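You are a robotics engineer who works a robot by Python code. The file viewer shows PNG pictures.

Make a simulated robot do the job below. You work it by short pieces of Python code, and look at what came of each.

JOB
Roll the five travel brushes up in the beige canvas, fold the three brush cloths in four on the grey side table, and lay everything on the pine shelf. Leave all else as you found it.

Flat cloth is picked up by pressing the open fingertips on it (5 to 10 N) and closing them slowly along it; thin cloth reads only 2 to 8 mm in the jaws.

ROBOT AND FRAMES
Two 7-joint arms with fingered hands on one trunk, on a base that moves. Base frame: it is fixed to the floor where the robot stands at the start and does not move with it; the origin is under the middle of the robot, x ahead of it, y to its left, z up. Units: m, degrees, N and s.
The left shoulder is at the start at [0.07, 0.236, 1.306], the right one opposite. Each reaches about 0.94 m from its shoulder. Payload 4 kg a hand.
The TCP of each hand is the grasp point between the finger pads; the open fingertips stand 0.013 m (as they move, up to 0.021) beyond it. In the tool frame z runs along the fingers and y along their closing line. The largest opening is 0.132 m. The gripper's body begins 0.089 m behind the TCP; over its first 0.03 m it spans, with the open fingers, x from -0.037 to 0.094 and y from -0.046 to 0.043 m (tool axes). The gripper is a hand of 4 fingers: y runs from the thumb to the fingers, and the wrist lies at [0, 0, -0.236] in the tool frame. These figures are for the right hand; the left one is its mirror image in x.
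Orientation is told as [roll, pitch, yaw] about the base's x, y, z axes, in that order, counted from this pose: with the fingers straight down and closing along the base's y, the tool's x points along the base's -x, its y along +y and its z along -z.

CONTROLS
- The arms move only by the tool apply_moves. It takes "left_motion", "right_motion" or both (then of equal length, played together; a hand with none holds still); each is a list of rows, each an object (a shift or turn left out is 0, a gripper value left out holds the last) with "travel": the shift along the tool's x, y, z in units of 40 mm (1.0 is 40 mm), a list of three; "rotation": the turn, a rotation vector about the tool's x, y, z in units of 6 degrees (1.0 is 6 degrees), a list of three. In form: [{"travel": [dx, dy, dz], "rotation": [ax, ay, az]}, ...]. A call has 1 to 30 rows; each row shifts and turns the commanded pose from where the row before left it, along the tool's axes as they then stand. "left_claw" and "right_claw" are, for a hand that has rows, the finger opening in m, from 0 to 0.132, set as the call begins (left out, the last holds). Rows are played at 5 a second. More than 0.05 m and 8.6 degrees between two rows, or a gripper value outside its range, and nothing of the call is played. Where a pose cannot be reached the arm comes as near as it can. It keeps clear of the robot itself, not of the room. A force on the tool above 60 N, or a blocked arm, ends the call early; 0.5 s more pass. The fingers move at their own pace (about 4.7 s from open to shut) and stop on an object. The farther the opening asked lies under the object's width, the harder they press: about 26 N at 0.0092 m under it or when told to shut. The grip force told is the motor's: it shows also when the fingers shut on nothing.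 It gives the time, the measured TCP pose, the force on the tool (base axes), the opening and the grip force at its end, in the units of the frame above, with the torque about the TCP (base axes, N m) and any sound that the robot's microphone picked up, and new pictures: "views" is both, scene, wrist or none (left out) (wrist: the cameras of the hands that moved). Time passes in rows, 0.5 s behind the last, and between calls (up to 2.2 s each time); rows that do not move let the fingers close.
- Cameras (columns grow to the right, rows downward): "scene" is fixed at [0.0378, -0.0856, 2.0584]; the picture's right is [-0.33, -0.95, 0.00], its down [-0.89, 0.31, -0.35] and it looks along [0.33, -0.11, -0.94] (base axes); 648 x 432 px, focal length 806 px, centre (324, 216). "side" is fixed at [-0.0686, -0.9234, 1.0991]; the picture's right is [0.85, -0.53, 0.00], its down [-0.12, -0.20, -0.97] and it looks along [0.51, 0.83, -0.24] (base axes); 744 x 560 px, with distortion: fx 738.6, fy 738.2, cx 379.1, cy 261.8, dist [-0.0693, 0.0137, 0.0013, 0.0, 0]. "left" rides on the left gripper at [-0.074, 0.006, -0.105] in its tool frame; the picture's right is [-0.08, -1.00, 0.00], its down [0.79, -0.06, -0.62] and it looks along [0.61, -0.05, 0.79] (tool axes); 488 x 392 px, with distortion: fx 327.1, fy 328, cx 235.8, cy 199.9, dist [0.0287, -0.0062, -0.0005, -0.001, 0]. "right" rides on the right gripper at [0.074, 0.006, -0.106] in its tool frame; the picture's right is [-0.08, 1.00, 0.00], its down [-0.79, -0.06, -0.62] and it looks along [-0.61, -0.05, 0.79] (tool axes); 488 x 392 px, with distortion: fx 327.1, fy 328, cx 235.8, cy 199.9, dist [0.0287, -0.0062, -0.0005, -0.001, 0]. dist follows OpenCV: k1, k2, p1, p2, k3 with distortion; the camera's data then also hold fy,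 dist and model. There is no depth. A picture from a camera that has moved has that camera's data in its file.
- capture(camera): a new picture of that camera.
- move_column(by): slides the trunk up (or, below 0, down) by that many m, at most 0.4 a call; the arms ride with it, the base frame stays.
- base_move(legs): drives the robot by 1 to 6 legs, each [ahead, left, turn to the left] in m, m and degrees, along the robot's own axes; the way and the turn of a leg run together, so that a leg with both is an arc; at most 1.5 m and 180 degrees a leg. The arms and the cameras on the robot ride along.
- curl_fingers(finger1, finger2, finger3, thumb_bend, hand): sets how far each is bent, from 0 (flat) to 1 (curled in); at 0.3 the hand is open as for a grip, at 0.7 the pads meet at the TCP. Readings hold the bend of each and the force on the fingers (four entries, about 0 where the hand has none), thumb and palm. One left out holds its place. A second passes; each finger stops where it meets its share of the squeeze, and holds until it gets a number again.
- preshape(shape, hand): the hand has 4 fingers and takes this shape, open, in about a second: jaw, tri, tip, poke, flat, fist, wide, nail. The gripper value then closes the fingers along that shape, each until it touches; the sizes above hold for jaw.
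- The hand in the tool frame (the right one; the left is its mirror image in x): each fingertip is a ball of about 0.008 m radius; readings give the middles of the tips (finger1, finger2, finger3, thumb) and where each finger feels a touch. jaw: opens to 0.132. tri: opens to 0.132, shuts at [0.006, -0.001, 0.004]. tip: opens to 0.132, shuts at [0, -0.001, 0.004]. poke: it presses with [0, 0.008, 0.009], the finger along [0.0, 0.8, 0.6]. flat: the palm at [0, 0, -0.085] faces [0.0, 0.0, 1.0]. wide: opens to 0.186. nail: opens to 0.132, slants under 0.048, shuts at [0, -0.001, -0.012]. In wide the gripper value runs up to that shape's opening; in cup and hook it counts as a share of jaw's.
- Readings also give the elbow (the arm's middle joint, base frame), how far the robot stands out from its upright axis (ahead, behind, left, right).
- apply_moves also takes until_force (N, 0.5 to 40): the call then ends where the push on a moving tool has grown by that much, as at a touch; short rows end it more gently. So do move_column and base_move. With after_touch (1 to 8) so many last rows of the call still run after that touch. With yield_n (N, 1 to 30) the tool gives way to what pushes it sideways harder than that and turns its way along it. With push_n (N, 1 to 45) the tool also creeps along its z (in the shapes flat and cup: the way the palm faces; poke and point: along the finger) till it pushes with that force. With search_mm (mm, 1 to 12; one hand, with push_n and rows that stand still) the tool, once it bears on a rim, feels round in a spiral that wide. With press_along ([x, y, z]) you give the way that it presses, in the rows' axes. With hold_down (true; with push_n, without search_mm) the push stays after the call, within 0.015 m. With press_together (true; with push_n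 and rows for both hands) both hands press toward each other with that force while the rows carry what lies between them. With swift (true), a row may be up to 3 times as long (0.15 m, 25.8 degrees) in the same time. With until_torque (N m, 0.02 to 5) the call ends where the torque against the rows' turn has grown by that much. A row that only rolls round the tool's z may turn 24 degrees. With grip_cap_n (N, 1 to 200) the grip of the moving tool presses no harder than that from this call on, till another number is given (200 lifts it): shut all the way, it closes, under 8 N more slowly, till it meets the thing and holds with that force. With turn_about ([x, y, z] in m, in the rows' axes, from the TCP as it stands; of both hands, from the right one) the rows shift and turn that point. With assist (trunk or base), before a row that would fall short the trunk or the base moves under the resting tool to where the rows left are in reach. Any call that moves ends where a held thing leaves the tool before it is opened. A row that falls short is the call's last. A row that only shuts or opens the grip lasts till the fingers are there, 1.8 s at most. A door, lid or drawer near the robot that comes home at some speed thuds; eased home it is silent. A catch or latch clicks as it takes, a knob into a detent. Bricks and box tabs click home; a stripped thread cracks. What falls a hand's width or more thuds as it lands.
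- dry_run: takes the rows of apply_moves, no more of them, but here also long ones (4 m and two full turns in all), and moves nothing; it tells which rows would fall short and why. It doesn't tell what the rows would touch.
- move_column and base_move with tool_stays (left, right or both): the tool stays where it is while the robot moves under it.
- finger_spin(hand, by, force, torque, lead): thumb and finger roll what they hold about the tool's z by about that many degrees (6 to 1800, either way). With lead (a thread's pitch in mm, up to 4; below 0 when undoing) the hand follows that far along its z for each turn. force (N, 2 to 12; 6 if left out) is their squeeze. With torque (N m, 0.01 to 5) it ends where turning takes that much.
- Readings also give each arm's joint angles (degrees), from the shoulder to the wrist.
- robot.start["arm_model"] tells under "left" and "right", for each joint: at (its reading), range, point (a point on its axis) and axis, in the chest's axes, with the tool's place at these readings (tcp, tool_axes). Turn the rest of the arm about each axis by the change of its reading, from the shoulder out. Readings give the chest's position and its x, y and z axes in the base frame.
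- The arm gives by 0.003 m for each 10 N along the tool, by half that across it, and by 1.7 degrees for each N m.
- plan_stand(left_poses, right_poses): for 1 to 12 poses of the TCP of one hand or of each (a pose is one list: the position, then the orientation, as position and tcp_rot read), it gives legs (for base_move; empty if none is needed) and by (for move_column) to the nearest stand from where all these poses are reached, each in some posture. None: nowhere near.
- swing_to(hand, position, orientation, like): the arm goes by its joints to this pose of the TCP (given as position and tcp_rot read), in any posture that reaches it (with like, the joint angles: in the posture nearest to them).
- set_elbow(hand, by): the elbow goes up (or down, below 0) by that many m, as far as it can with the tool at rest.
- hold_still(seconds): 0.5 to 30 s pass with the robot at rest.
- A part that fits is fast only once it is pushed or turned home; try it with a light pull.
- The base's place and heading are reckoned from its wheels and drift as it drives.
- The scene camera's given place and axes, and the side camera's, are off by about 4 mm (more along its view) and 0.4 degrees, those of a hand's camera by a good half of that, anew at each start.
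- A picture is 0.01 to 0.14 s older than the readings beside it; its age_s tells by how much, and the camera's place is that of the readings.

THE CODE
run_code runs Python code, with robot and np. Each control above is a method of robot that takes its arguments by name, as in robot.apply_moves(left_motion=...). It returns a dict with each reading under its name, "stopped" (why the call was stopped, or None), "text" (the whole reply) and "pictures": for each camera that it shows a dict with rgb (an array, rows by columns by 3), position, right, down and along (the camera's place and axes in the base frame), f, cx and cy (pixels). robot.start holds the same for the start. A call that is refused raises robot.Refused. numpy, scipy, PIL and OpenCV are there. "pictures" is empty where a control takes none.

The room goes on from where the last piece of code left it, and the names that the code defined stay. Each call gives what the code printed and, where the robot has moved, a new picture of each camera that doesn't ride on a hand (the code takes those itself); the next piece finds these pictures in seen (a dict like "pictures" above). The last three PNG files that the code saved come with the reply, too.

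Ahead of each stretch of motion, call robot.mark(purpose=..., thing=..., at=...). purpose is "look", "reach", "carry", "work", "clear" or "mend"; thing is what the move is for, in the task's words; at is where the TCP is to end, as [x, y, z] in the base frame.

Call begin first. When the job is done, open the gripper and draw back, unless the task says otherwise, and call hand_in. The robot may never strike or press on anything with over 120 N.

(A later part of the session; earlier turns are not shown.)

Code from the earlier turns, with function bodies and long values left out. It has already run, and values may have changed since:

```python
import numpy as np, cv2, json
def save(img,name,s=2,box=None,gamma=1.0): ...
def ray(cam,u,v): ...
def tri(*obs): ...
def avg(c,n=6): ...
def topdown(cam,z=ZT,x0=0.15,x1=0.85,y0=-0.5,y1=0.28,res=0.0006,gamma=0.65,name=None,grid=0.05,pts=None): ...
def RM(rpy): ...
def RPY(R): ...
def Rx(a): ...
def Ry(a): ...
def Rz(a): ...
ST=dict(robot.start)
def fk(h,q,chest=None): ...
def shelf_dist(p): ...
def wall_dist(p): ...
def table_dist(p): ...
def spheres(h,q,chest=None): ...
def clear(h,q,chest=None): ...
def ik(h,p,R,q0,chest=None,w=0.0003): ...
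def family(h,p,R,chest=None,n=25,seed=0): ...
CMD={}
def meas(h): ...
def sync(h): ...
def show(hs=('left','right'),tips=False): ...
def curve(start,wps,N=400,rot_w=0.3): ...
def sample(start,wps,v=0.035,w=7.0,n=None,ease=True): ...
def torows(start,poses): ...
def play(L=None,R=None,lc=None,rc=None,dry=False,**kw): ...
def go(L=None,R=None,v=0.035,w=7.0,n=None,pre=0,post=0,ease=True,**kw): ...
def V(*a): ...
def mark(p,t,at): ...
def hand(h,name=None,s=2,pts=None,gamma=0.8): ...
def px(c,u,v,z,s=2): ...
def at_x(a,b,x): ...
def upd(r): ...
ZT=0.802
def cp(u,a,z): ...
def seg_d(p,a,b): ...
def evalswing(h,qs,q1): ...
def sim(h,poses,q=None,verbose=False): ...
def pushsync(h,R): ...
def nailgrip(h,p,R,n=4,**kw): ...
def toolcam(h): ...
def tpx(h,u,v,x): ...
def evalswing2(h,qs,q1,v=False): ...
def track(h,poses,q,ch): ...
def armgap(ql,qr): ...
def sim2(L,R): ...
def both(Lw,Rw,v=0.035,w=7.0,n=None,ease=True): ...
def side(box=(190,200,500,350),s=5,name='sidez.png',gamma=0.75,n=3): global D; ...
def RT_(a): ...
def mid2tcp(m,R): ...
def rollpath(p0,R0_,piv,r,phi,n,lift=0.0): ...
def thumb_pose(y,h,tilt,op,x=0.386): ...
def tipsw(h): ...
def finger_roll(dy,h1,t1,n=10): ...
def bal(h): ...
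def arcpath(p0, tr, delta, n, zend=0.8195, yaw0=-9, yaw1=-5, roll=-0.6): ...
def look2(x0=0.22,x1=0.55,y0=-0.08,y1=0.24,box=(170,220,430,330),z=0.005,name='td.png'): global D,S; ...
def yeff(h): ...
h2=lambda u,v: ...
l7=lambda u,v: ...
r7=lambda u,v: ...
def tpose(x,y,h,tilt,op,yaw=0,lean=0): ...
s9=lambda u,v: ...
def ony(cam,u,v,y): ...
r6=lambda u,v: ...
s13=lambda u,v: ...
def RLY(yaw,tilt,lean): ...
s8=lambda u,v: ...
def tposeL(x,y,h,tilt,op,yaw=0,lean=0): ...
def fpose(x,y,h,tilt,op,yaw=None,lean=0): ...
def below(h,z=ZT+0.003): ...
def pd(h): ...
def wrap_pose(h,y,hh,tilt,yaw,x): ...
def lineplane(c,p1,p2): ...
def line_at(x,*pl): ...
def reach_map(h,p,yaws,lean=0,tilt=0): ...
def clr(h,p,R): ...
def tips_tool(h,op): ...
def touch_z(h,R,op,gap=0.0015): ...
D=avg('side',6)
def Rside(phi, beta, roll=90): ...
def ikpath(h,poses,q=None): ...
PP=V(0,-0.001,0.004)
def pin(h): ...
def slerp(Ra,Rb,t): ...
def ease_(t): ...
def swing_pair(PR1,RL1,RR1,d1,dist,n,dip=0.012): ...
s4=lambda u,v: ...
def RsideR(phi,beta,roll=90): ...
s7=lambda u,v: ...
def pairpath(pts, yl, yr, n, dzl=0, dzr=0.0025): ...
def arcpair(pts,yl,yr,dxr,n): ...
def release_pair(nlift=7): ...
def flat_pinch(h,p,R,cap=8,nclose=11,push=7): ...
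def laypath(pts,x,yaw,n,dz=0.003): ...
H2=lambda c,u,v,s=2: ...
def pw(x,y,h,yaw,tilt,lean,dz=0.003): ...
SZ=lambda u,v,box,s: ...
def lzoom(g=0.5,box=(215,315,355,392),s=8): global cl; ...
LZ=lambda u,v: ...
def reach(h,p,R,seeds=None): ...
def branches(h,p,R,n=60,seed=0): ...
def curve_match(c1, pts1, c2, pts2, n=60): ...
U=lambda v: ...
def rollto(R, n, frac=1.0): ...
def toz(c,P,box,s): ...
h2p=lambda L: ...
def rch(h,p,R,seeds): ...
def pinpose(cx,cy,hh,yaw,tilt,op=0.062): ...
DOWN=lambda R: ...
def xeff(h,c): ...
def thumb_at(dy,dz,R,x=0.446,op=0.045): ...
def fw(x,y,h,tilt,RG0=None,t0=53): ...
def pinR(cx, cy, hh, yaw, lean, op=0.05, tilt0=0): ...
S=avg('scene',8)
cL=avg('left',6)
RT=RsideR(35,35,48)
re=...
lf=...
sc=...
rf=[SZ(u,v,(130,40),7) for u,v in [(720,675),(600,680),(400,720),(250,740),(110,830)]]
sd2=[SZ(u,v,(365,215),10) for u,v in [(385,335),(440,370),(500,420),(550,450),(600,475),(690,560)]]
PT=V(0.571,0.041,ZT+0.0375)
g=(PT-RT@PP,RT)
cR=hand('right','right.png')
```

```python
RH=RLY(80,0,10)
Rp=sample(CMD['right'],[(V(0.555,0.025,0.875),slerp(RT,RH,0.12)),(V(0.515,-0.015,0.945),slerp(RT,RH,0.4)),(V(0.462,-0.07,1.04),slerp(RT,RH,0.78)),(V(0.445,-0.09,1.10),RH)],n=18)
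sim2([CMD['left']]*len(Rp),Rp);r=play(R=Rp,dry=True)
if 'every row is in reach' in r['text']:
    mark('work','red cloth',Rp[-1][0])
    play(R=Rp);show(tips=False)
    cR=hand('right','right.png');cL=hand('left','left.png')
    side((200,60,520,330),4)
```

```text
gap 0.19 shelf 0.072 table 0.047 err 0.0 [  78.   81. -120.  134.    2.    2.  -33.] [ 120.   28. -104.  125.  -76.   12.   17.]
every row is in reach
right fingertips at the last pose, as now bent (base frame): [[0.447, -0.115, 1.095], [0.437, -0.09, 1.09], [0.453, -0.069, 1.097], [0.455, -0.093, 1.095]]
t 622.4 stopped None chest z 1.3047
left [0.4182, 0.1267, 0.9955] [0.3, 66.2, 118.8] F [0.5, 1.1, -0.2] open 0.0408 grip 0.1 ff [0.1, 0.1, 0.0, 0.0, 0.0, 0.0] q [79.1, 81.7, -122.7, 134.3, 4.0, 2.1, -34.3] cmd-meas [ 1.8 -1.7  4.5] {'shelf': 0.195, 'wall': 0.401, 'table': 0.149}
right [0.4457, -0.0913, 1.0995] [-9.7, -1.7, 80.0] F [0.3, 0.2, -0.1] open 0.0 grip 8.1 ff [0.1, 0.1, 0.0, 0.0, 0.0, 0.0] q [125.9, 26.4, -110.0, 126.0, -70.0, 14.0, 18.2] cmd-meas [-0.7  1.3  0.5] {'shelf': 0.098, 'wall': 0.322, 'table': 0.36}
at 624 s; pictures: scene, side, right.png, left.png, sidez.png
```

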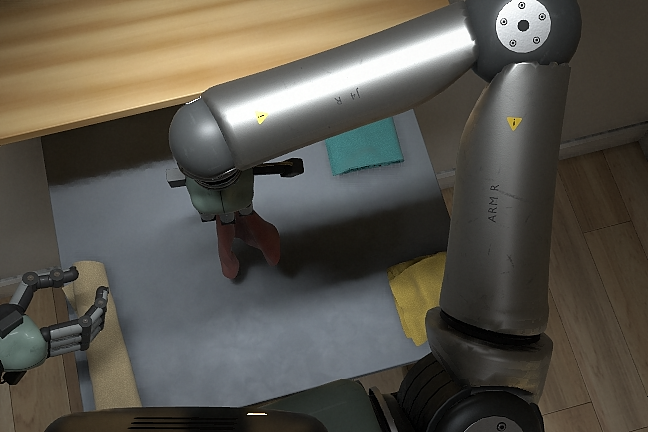

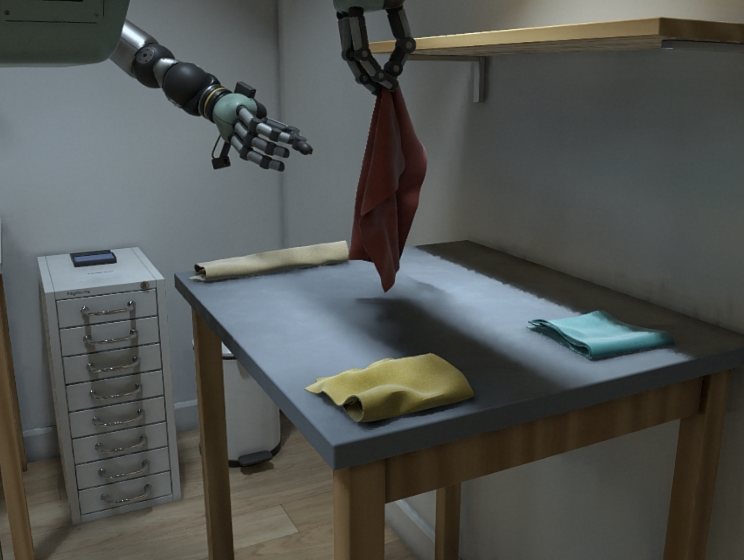

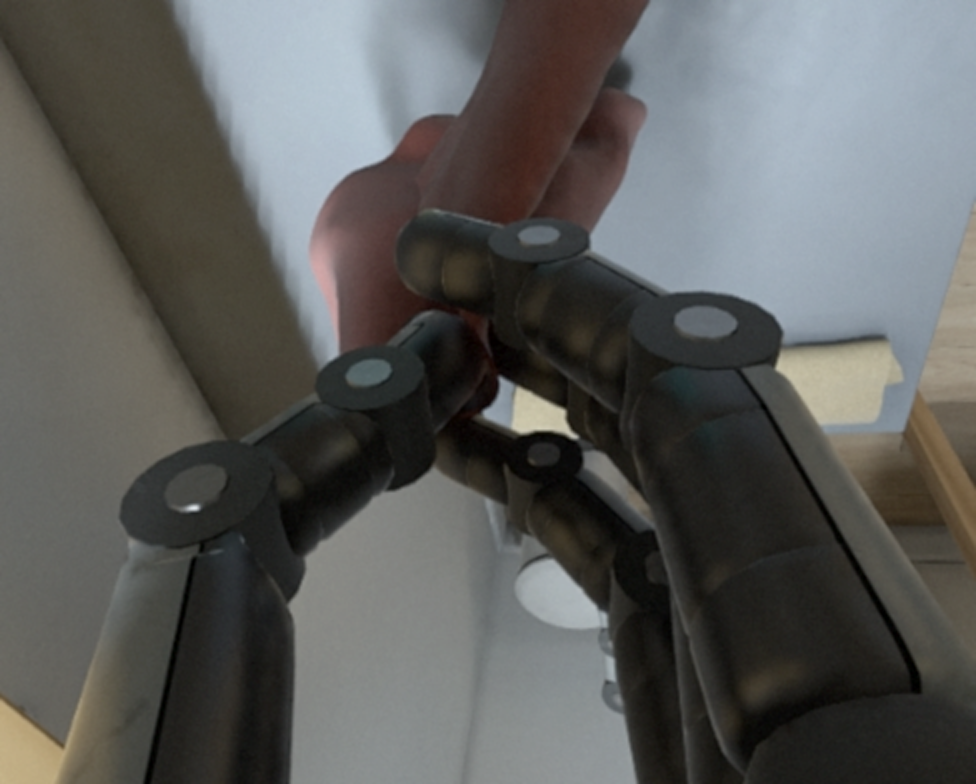

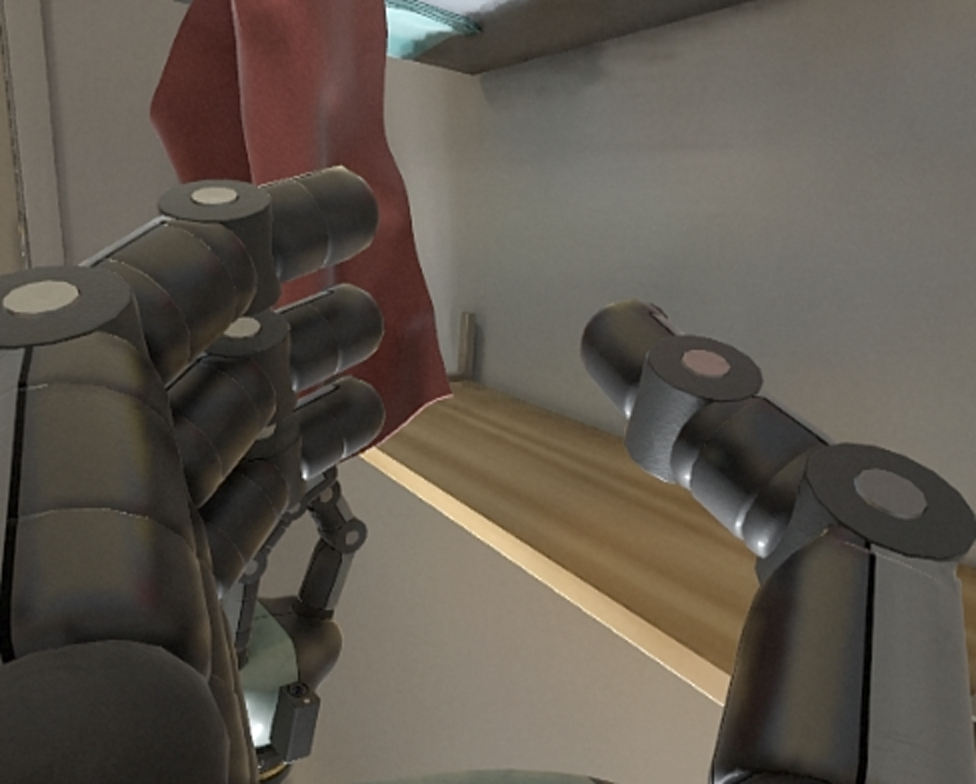

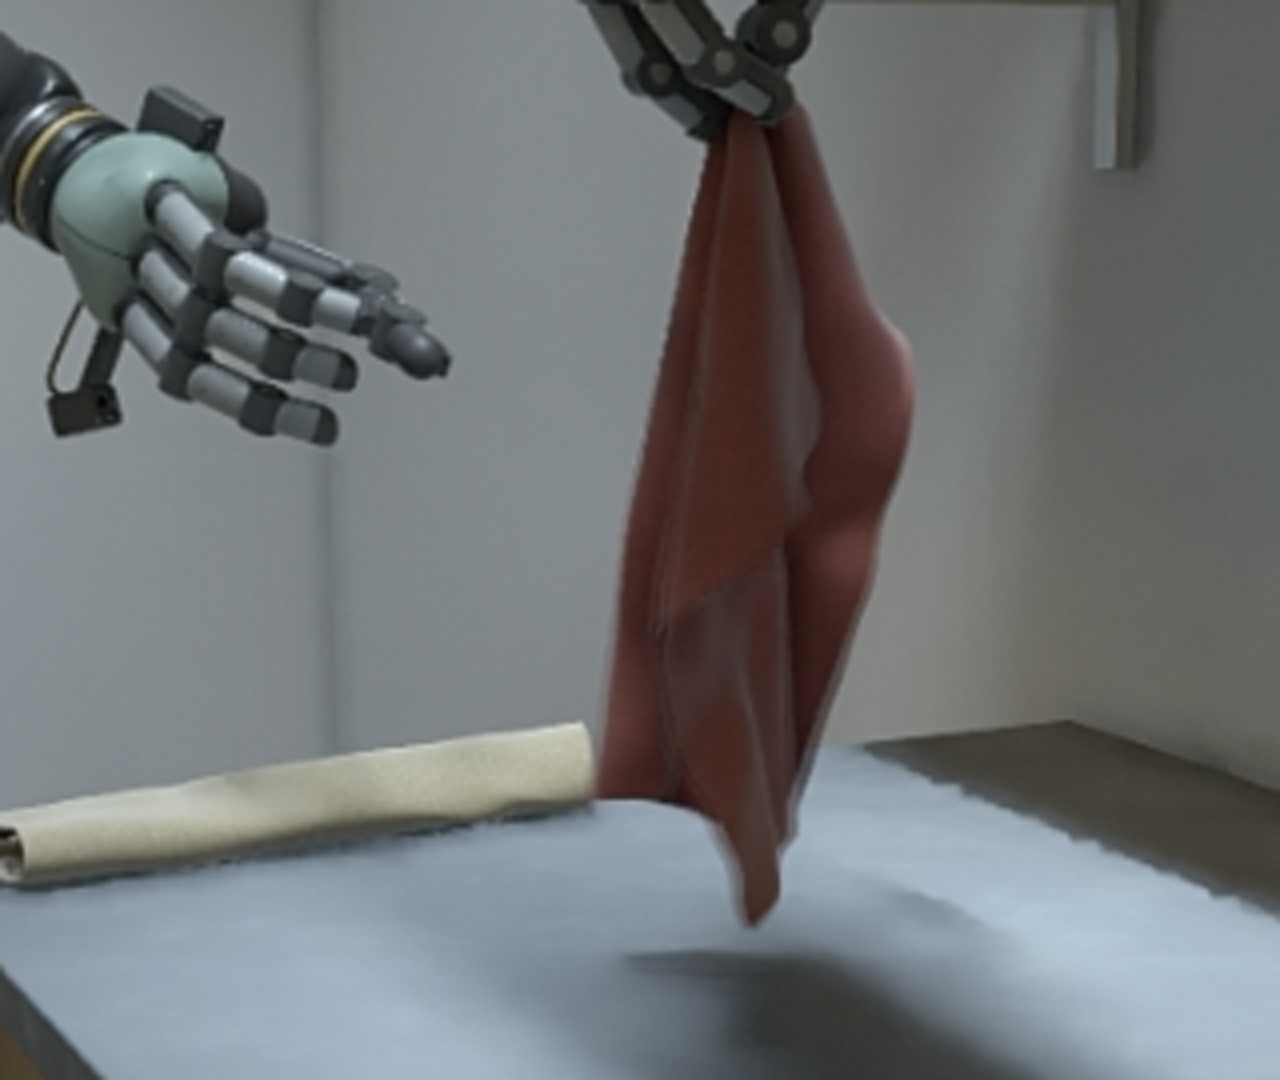

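```python
cL=avg('left',5);save(cL['rgb'],'left.png',4,box=(40,0,300,260),gamma=0.6)
side((320,70,460,310),5,gamma=0.55,n=6)
S=avg('scene',6);save(S['rgb'],'scene.png',9,box=(180,180,310,295),gamma=0.5)
```

```text
at 625 s; pictures: left.png, sidez.png, scene.png
```

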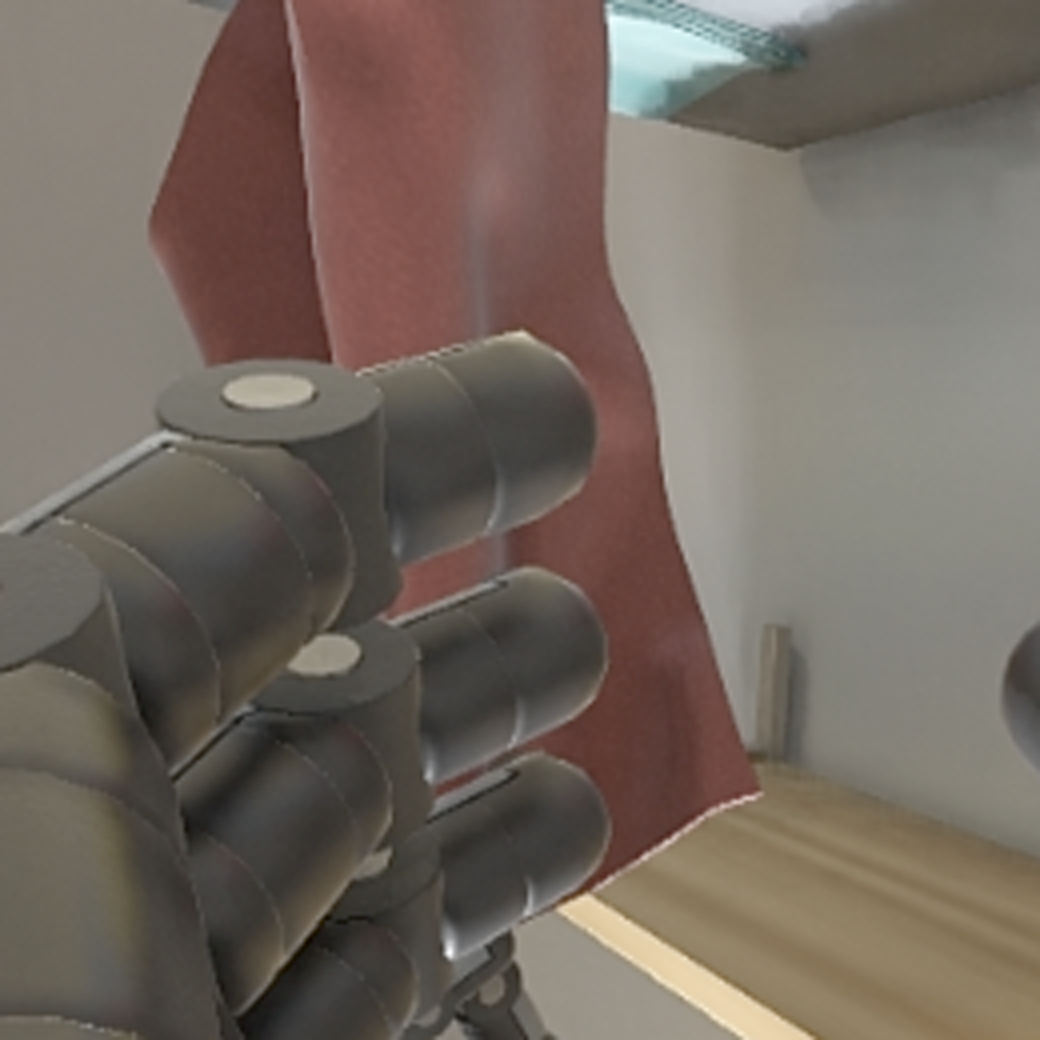

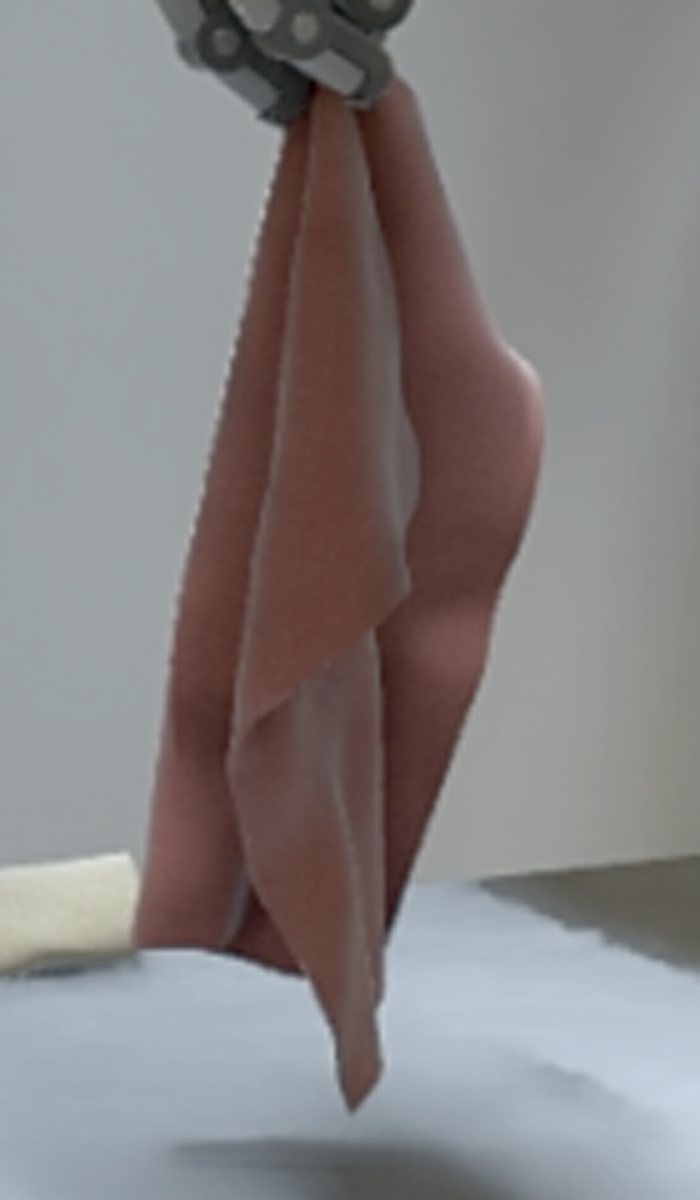

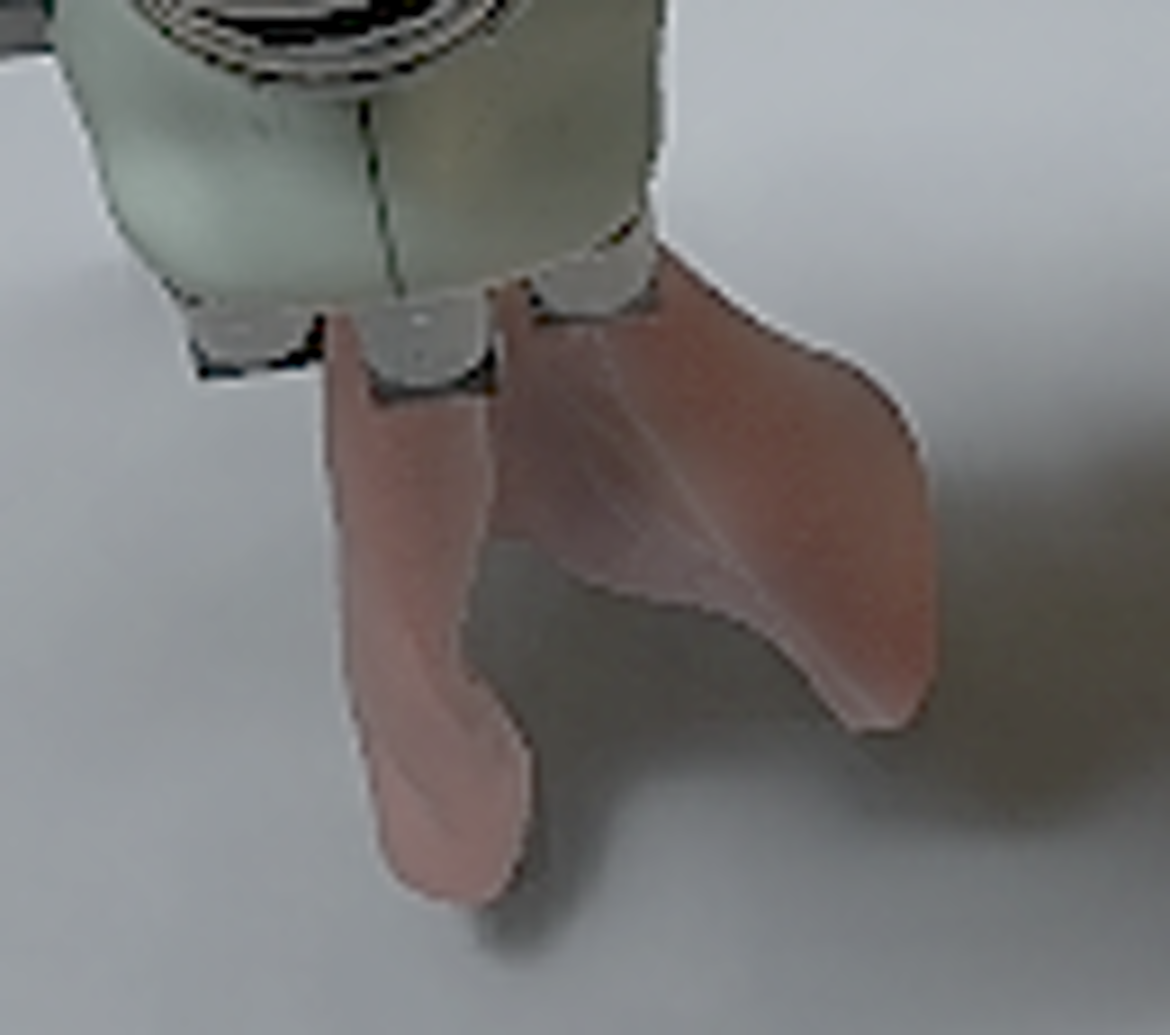

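```python
cR=avg('right',5)
o,d=ray(cL,*SZ(762,795,(40,0),4))
pts=np.array([o+d*t for t in np.arange(0.2,0.40,0.02)])
for p in pts: print(p.round(3),round(np.linalg.norm(p-pin('right')),3),toz(D,p,(320,70),5),toz(cR,p,(0,0),2),toz(S,p,(180,180),9))
save(cR['rgb'],'right.png',5,box=(130,0,350,230),gamma=0.55)
print(cL['position'],pin('right'))
```

```text
[0.45  0.067 1.018] 0.176 [[ 30. 343.]] [[581. 544.]] [[-550.  622.]]
[0.46  0.05  1.023] 0.159 [[ 85. 329.]] [[551. 529.]] [[-465.  519.]]
[0.47  0.034 1.028] 0.143 [[142. 315.]] [[518. 512.]] [[-380.  416.]]
[0.48  0.017 1.033] 0.129 [[199. 300.]] [[483. 494.]] [[-295.  314.]]
[0.49  0.    1.038] 0.116 [[258. 285.]] [[445. 475.]] [[-211.  211.]]
[ 0.5   -0.017  1.042] 0.105 [[317. 270.]] [[403. 453.]] [[-126.  109.]]
[ 0.509 -0.033  1.047] 0.098 [[378. 254.]] [[357. 430.]] [[-42.   6.]]
[ 0.519 -0.05   1.052] 0.094 [[440. 239.]] [[306. 404.]] [[ 42. -96.]]
[ 0.529 -0.067  1.057] 0.094 [[503. 223.]] [[249. 375.]] [[ 127. -198.]]
[ 0.539 -0.084  1.062] 0.099 [[567. 206.]] [[185. 343.]] [[ 211. -300.]]
[0.3524 0.2346 0.9701] [ 0.44666444 -0.09017365  1.09623178]
at 625 s; pictures: right.png
```

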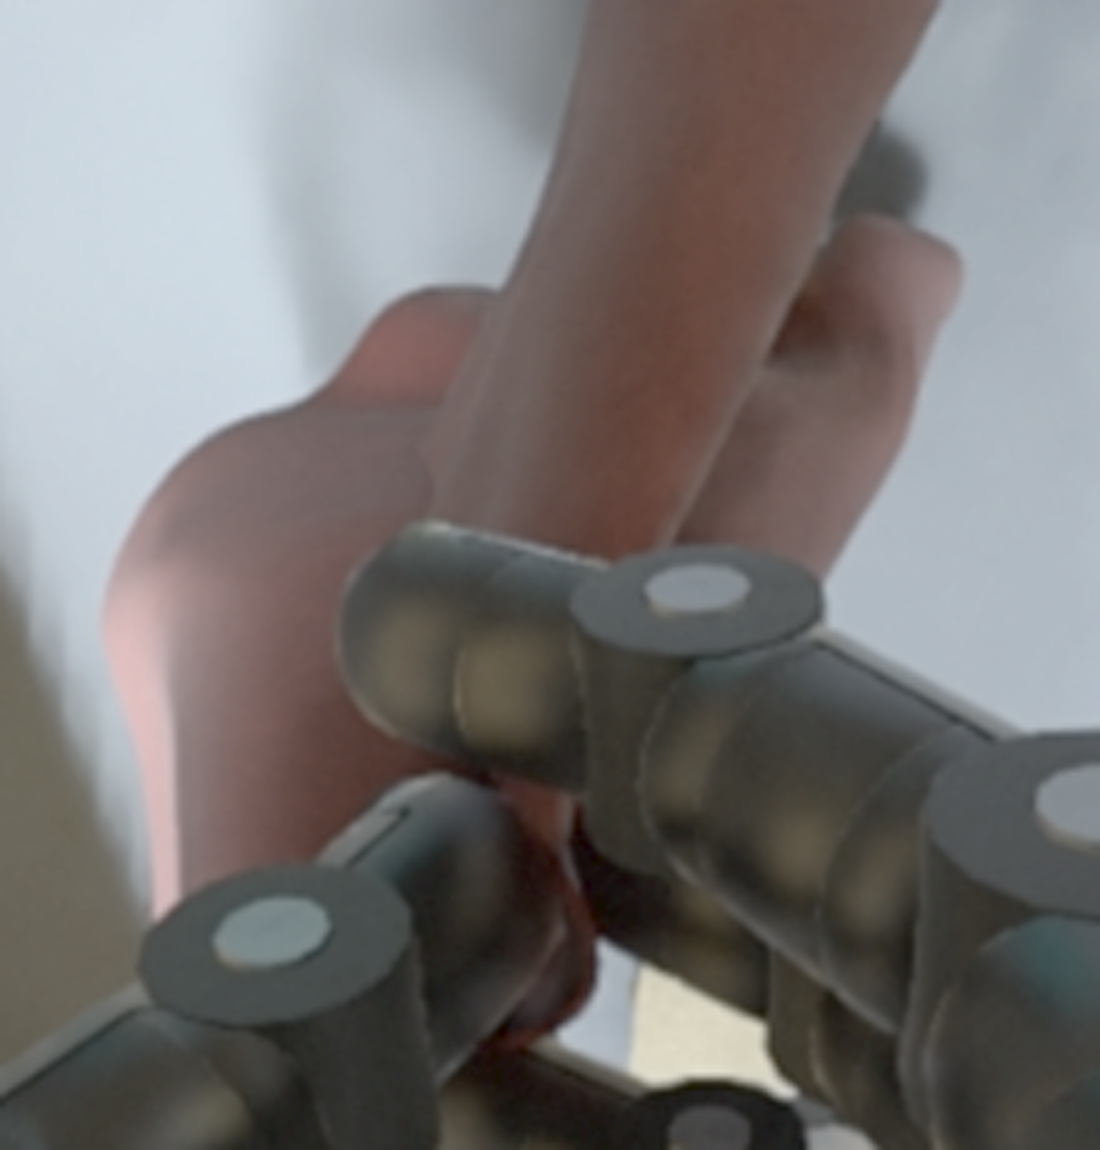

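```python
le=[SZ(u,v,(40,0),4) for u,v in [(762,795),(700,600),(655,420),(605,230),(608,20)]]
ss=[SZ(u,v,(320,70),5) for u,v in [(400,80),(450,220),(500,340),(535,375),(545,420),(530,520),(495,600),(488,660),(440,790),(385,950),(380,1000)]]
_=curve_match(D,ss[:0],cL,le) if False else curve_match(cL,le,D,ss,n=200)
ue=[SZ(u,v,(40,0),4) for u,v in [(710,815),(600,885),(525,922)]]
_=curve_match(cL,ue,D,[SZ(u,v,(320,70),5) for u,v in [(330,60),(400,80),(450,220),(500,340)]],n=200)
for u,v in ue:
    o,d=ray(cL,u,v);print([ (o+d*t).round(3).tolist() for t in (0.32,0.34,0.36)])
```

```text
(array([ 0.5216, -0.0543,  1.0536]), [0.0003, 0.0003])
   (array([ 0.5219, -0.0969,  1.0075]), [0.0, 0.0])
   (array([ 0.5069, -0.0995,  0.9605]), [0.0003, 0.0003])
   (array([ 0.491 , -0.1003,  0.9154]), [0.0001, 0.0001])
   (array([ 0.4842, -0.086 ,  0.8729]), [0.0, 0.0])
   (array([ 0.5117, -0.0641,  1.0608]), [0.0001, 0.0001])
   (array([ 0.4891, -0.083 ,  1.084 ]), [0.0001, 0.0001])
   (array([ 0.4722, -0.0949,  1.0969]), [0.0001, 0.0001])
[[0.498, -0.038, 1.053], [0.507, -0.055, 1.058], [0.516, -0.072, 1.063]]
[[0.473, -0.045, 1.07], [0.48, -0.062, 1.076], [0.488, -0.079, 1.083]]
[[0.455, -0.048, 1.079], [0.462, -0.066, 1.086], [0.468, -0.084, 1.092]]
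at 625 s; pictures: none, as the robot has not moved
```

```python
X_,e=tri((D,*SZ(183,117,(200,60),4)),(S,10,318));pl,Rl=meas('left');print(X_,e,(Rl.T@(X_-pl)).round(3))
def handsph(h,p,R,op):
    s=1 if h=='right' else -1;Sx=[]
    ft=op/2+0.008
    for x in (-0.023,0,0.023):
        pts=[V(x,ft,0.005),V(x,ft+0.02,-0.018),V(x,max(ft+0.028,0.052),-0.045),V(x,0.035,-0.09)]
        for a,b in zip(pts[:-1],pts[1:]):
            for t in (0,0.5): Sx.append(np.r_[a+(b-a)*t,0.0105])
    pts=[V(0,-ft,0.004),V(0,-ft-0.02,-0.018),V(0,-max(ft+0.028,0.052),-0.045),V(0,-0.035,-0.09)]
    for a,b in zip(pts[:-1],pts[1:]):
        for t in (0,0.5): Sx.append(np.r_[a+(b-a)*t,0.0115])
    for z in (-0.115,-0.14,-0.17,-0.2,-0.236): Sx.append(np.r_[0,0,z,0.046])
    Sx.append(np.r_[s*0.076,0.006,-0.11,0.022]);Sx.append(np.r_[s*0.055,0.006,-0.125,0.012]);Sx.append(np.r_[-s*0.054,0,-0.125,0.022])
    Sx=np.array(Sx);Sx[:,:3]=p+Sx[:,:3]@R.T;return Sx
def handgap(L,Rr,opl,opr):
    A=handsph('left',*L,opl);B=handsph('right',*Rr,opr)
    G=np.linalg.norm(A[:,None,:3]-B[None,:,:3],axis=2)-A[:,None,3]-B[None,:,3];i,j=np.unravel_index(G.argmin(),G.shape)
    return round(float(G.min()),3),int(i),int(j),'shelf',round(float((shelf_dist(A[:,:3])-A[:,3]).min()),3)
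B0=V(0.5216,-0.0543,1.0536);up0=U(V(-0.033,-0.029,0.030));lo0=U(V(0,-0.043,-0.046));n0=U(np.cross(up0,lo0));print(n0)
pr0=pin('right')
for dyaw,beta in [(20,47),(20,38),(30,38),(30,30)]:
    Q=Rz(dyaw);pr1=V(0.40,-0.11,1.096);RR1=Q@CMD['right'][1]
    B1=pr1+Q@(B0-pr0);G=B1+0.016*Q@(up0+lo0)
    RLg,a=rollto(Rside(-90+dyaw,beta),Q@n0,0.8)
    print(dyaw,beta,G.round(3),round(a),handgap((G-RLg@PP,RLg),(pr1-RR1@PP,RR1),0.034,0.0),handgap((G-RLg@PP,RLg),(pr1-RR1@PP,RR1),0.0,0.03),rch('left',G,RLg,[ST['left_joint angles']]),rch('right',pr1,RR1,[ST['right_joint angles']]))
```

```text
[0.3789 0.2033 1.0909] [0.0009, 0.0009] [ 0.053 -0.002 -0.117]
[ 0.78395585 -0.45352324  0.42394564]
20 47 [ 0.456 -0.073  1.051] 38 (0.012, 15, 0, 'shelf', 0.072) (0.019, 16, 0, 'shelf', 0.073) ([104.0, 32.0, -111.0, 125.0, -32.0, -13.0, -13.0], 0.0, 0.091) ([127.0, 34.0, -110.0, 137.0, -67.0, 13.0, 2.0], 0.0, 0.134)
20 38 [ 0.456 -0.073  1.051] 38 (0.017, 15, 0, 'shelf', 0.076) (0.022, 13, 18, 'shelf', 0.077) ([98.0, 38.0, -112.0, 128.0, -20.0, -17.0, -24.0], 0.0, 0.097) ([127.0, 34.0, -110.0, 137.0, -67.0, 13.0, 2.0], 0.0, 0.134)
30 38 [ 0.448 -0.063  1.051] 38 (0.017, 15, 0, 'shelf', 0.089) (0.022, 13, 18, 'shelf', 0.09) ([97.0, 37.0, -112.0, 133.0, -24.0, -31.0, -14.0], 0.0, 0.118) ([127.0, 36.0, -110.0, 136.0, -66.0, 13.0, -10.0], 0.0, 0.132)
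30 30 [ 0.448 -0.063  1.051] 37 (0.02, 14, 0, 'shelf', 0.095) (0.023, 13, 18, 'shelf', 0.096) ([89.0, 43.0, -113.0, 134.0, -9.0, -33.0, -31.0], 0.0, 0.125) ([127.0, 36.0, -110.0, 136.0, -66.0, 13.0, -10.0], 0.0, 0.132)
at 625 s; pictures: none, as the robot has not moved
```

```python
dyaw=20;Q=Rz(dyaw);pr1=V(0.415,-0.11,1.096);RR1=Q@CMD['right'][1]
B1=pr1+Q@(B0-pr0);G=B1+0.016*Q@(up0+lo0)
RLg,a=rollto(Rside(-90+dyaw,42),Q@n0,0.8)
st=(G-RLg@PP-0.065*RLg[:,2],RLg)
Lp=sample(CMD['left'],[(V(0.435,0.07,1.055),slerp(CMD['left'][1],RLg,0.6)),st],n=11)
Rp=sample(CMD['right'],[(pr1-RR1@PP,RR1)],n=9);Rp+=[Rp[-1]]*2
print([handgap(a,b,0.04,0)[0] for a,b in zip(Lp,Rp)]);sim2(Lp,Rp)
r=play(Lp,Rp,dry=True)
if 'every row is in reach' in r['text']:
    mark('reach','corner of the red cloth',st[0])
    play(Lp,Rp,lc=0.036);show()
```

```text
[0.162, 0.155, 0.145, 0.133, 0.121, 0.107, 0.09, 0.072, 0.053, 0.036, 0.028]
gap 0.08 shelf 0.096 table 0.16 err 0.0 [ 105.   46. -107.  132.  -32.   -9.  -18.] [ 127.   34. -110.  134.  -67.   13.   -1.]
every row is in reach
left fingertips at the last pose, as now bent (base frame): [[0.433, -0.009, 1.064], [0.426, -0.025, 1.079], [0.42, -0.041, 1.094], [0.479, -0.025, 1.102]]
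right fingertips at the last pose, as now bent (base frame): [[0.423, -0.133, 1.095], [0.405, -0.113, 1.09], [0.415, -0.088, 1.097], [0.421, -0.11, 1.096]]
t 628.4 stopped None chest z 1.3038
left [0.4507, -0.0222, 1.0928] [-29.5, 40.1, 69.0] F [0.5, 0.6, -0.5] open 0.0351 grip 0.0 ff [0.0, 0.0, 0.0, 0.0, 0.1, 0.0] q [104.4, 47.3, -107.3, 133.7, -31.7, -9.9, -18.2] cmd-meas [ 1.4 -2.1  3.7] {'shelf': 0.105, 'wall': 0.337, 'table': 0.292}
right [0.414, -0.1121, 1.0991] [-9.7, -2.1, 99.8] F [0.3, 0.5, 0.0] open 0.0 grip 8.3 ff [0.0, 0.0, 0.1, 0.1, 0.0, 0.0] q [127.5, 34.1, -109.8, 134.6, -67.7, 13.5, 0.3] cmd-meas [-0.6  1.7  0.7] {'shelf': 0.125, 'wall': 0.351, 'table': 0.358}
at 628 s; pictures: scene, side
```

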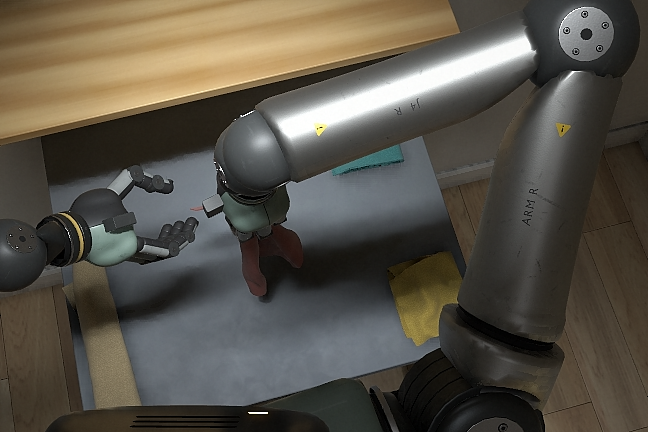

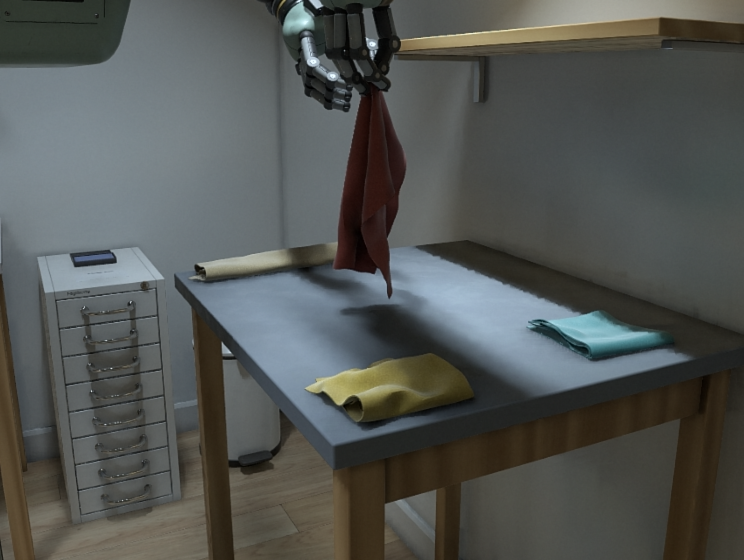

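```python
cL=hand('left','left.png',pts=[B1,G,B1+0.05*Q@up0,B1+0.05*Q@lo0],gamma=0.6)
side((300,30,470,310),4,gamma=0.55,n=6);print(toz(D,[B1,G],(300,30),4))
S=avg('scene',6);save(S['rgb'],'scene.png',6,box=(120,150,330,320),gamma=0.5);print(toz(S,[B1,G],(120,150),6))
```

```text
[[321. 350.]
 [349. 361.]]
[[445. 291.]
 [544. 277.]]
at 629 s; pictures: left.png, sidez.png, scene.png
```

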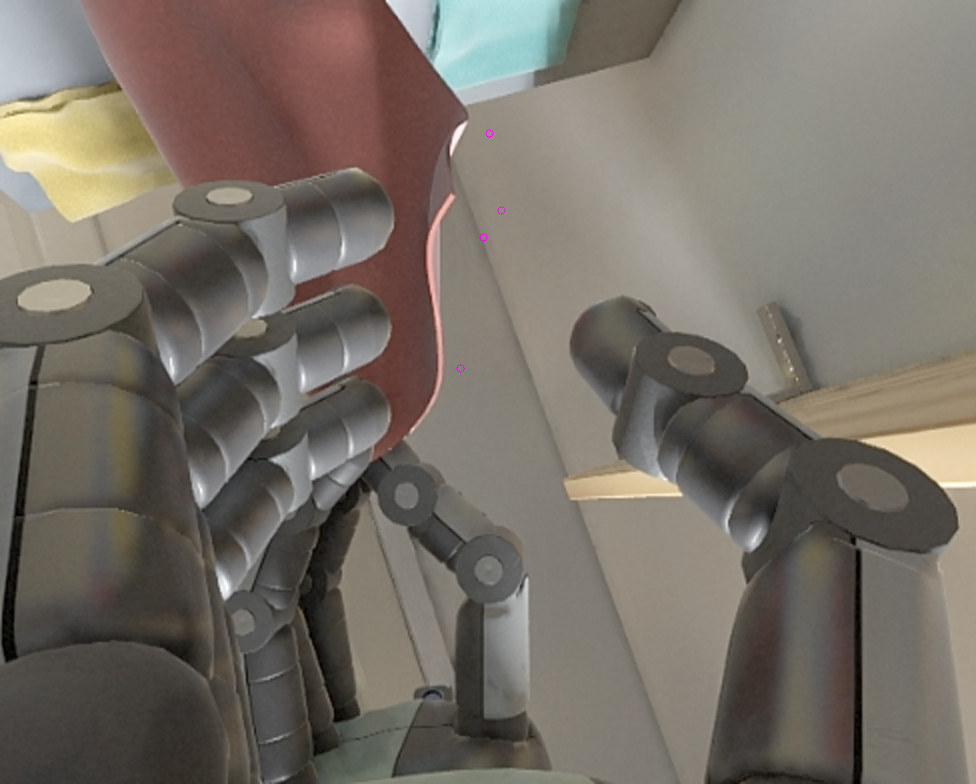

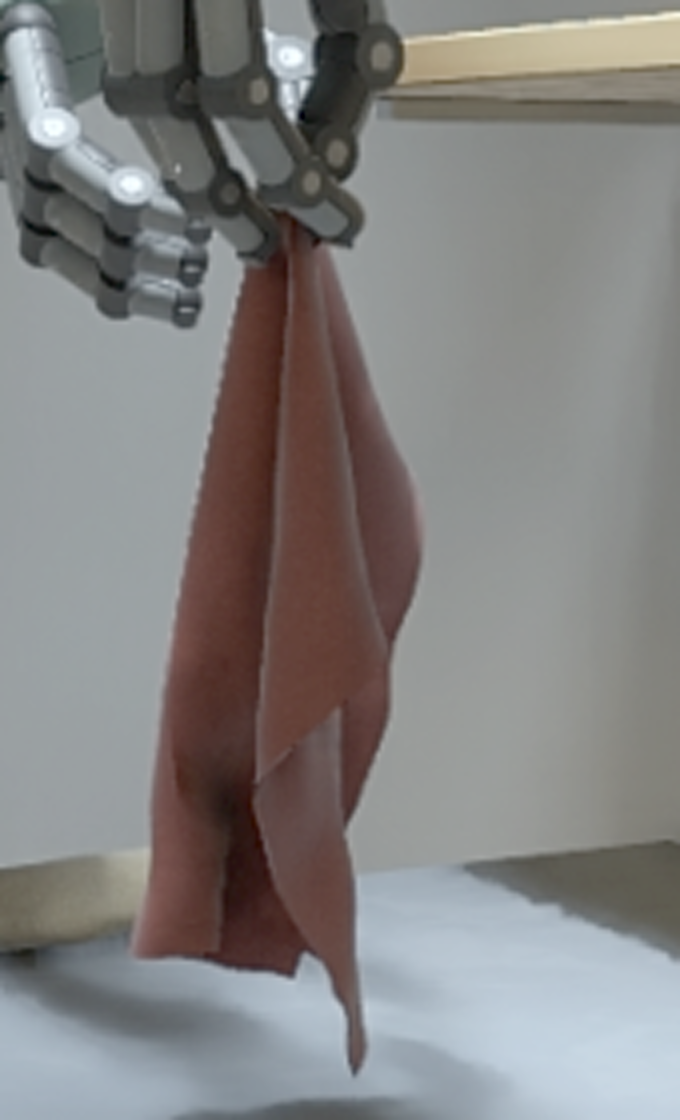

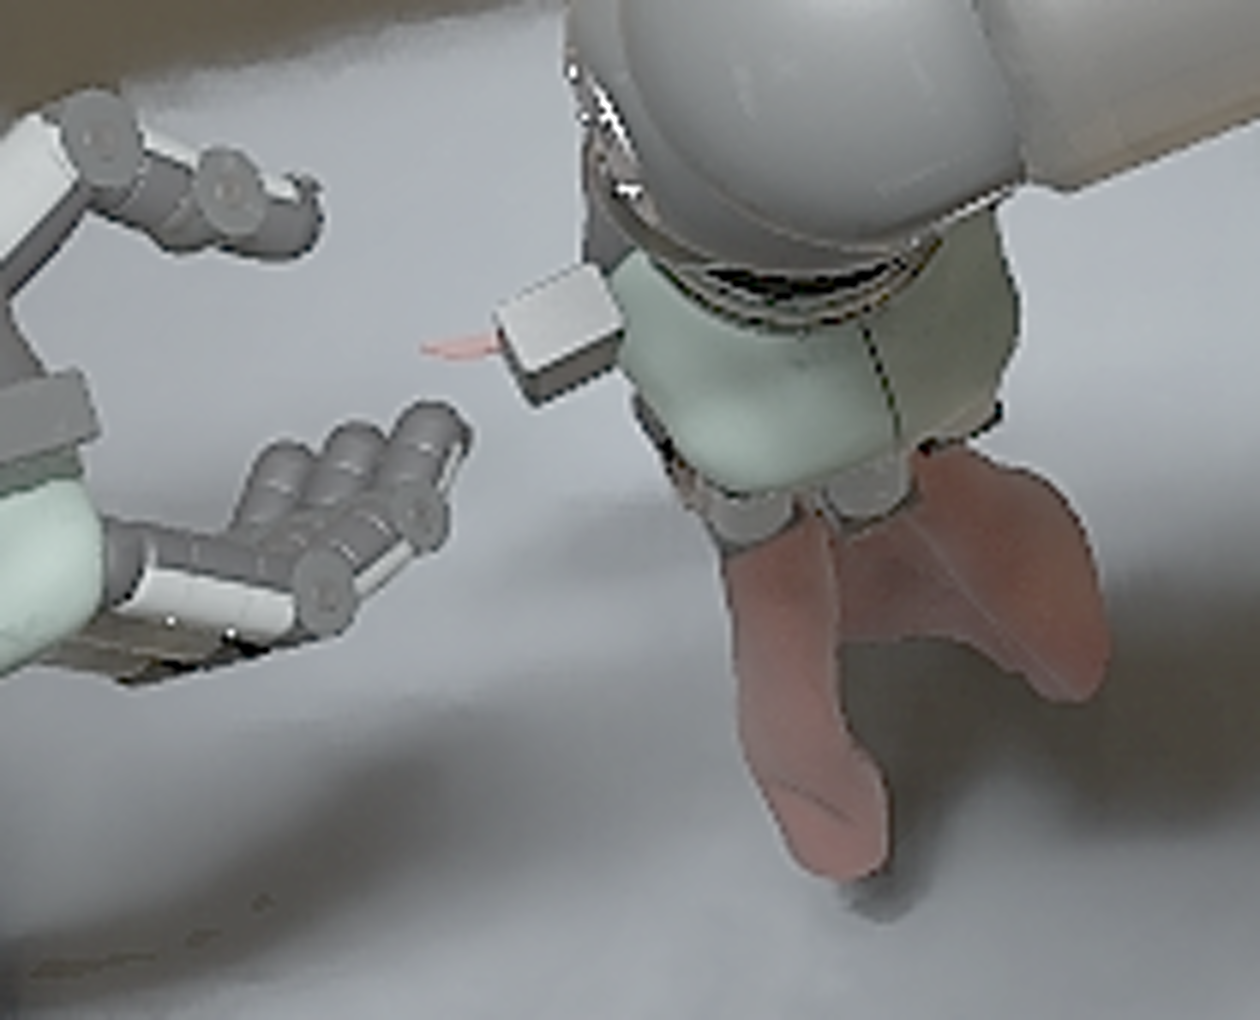

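```python
T=tipsw('left')+[0,0,ZT];pp=toz(S,T,(120,150),6);print(pp)
obs=np.array([(280,475),(355,455),(432,435),(290,220)]);off=(obs-pp).mean(0);print(obs-pp,off)
Bt,e=tri(H2(cL,454,195),(S,*SZ(420-off[0],350-off[1],(120,150),6)));print(Bt,e)
pl,Rl=meas('left');print('tool',(Rl.T@(Bt-pl)).round(4))
# edges in the tool frame, assuming known distance from the corner
for nm,(u,v),dist in [('up',(431,250),None),('up',(440,350),None),('up',(432,405),None),('lo',(450,155),None),('lo',(468,118),None)]:
    o,d=ray(*H2(cL,u,v));print(nm,[(Rl.T@(o+d*t-pl)).round(3).tolist() for t in (0.16,0.18,0.2,0.22)])
print('right pinch in tool',(Rl.T@(pin('right')-pl)).round(3), (Rl.T@(Q@up0)).round(2),(Rl.T@(Q@lo0)).round(2))
```

```text
[[300. 487.]
 [370. 467.]
 [441. 442.]
 [294. 225.]]
[[-20. -12.]
 [-15. -12.]
 [ -9.  -7.]
 [ -4.  -5.]] [-12.  -9.]
[ 0.4613 -0.0433  1.0489] [0.0009, 0.0009]
tool [-0.0161  0.0064  0.0467]
up [[-0.005, 0.01, 0.039], [0.003, 0.011, 0.057], [0.012, 0.011, 0.075], [0.02, 0.012, 0.094]]
up [[0.015, 0.007, 0.028], [0.026, 0.007, 0.044], [0.037, 0.007, 0.061], [0.049, 0.007, 0.078]]
up [[0.026, 0.008, 0.02], [0.038, 0.008, 0.035], [0.051, 0.008, 0.051], [0.063, 0.009, 0.067]]
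lo [[-0.025, 0.007, 0.047], [-0.019, 0.007, 0.066], [-0.013, 0.007, 0.085], [-0.007, 0.007, 0.104]]
lo [[-0.033, 0.003, 0.049], [-0.028, 0.003, 0.069], [-0.022, 0.003, 0.088], [-0.017, 0.003, 0.107]]
right pinch in tool [0.075 0.03  0.05 ] [0.99 0.14 0.03] [-0.08  0.05  1.  ]
at 629 s; pictures: none, as the robot has not moved
```

```python
pc,Rc=CMD['left'];g=(pc+Rc@V(-0.001,0.007,0.059),Rc)
print(handgap((g[0]+V(0.007,0.001,0.003)-(pc-meas('left')[0]),Rc),meas('right'),0.036,0))
mark('reach','corner of the red cloth',g[0])
go(L=[g],n=6);show()
cL=hand('left','left.png',gamma=0.6)
S=avg('scene',4);save(S['rgb'],'scene.png',6,box=(120,150,330,320),gamma=0.5)
```

```text
(0.021, 14, 0, 'shelf', 0.063)
t 630.4 stopped None chest z 1.3039
left [0.46, -0.0633, 1.0497] [-29.5, 40.1, 69.0] F [0.3, 0.1, -0.6] open 0.0351 grip 0.0 ff [0.0, 0.1, 0.1, 0.0, 0.0, 0.0] q [97.4, 38.9, -108.2, 127.9, -28.2, -15.8, -21.1] cmd-meas [ 0.9 -1.3  4. ] {'shelf': 0.095, 'wall': 0.325, 'table': 0.248}
right [0.414, -0.1127, 1.0989] [-9.7, -2.1, 99.9] F [0.4, 0.3, -0.6] open 0.0 grip 8.2 ff [0.0, 0.0, 0.1, 0.0, 0.0, 0.0] q [127.5, 34.2, -109.8, 134.7, -67.7, 13.5, 0.2] cmd-meas [-0.6  2.3  0.9] {'shelf': 0.125, 'wall': 0.351, 'table': 0.358}
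at 630 s; pictures: scene, side, left.png, scene.png
```

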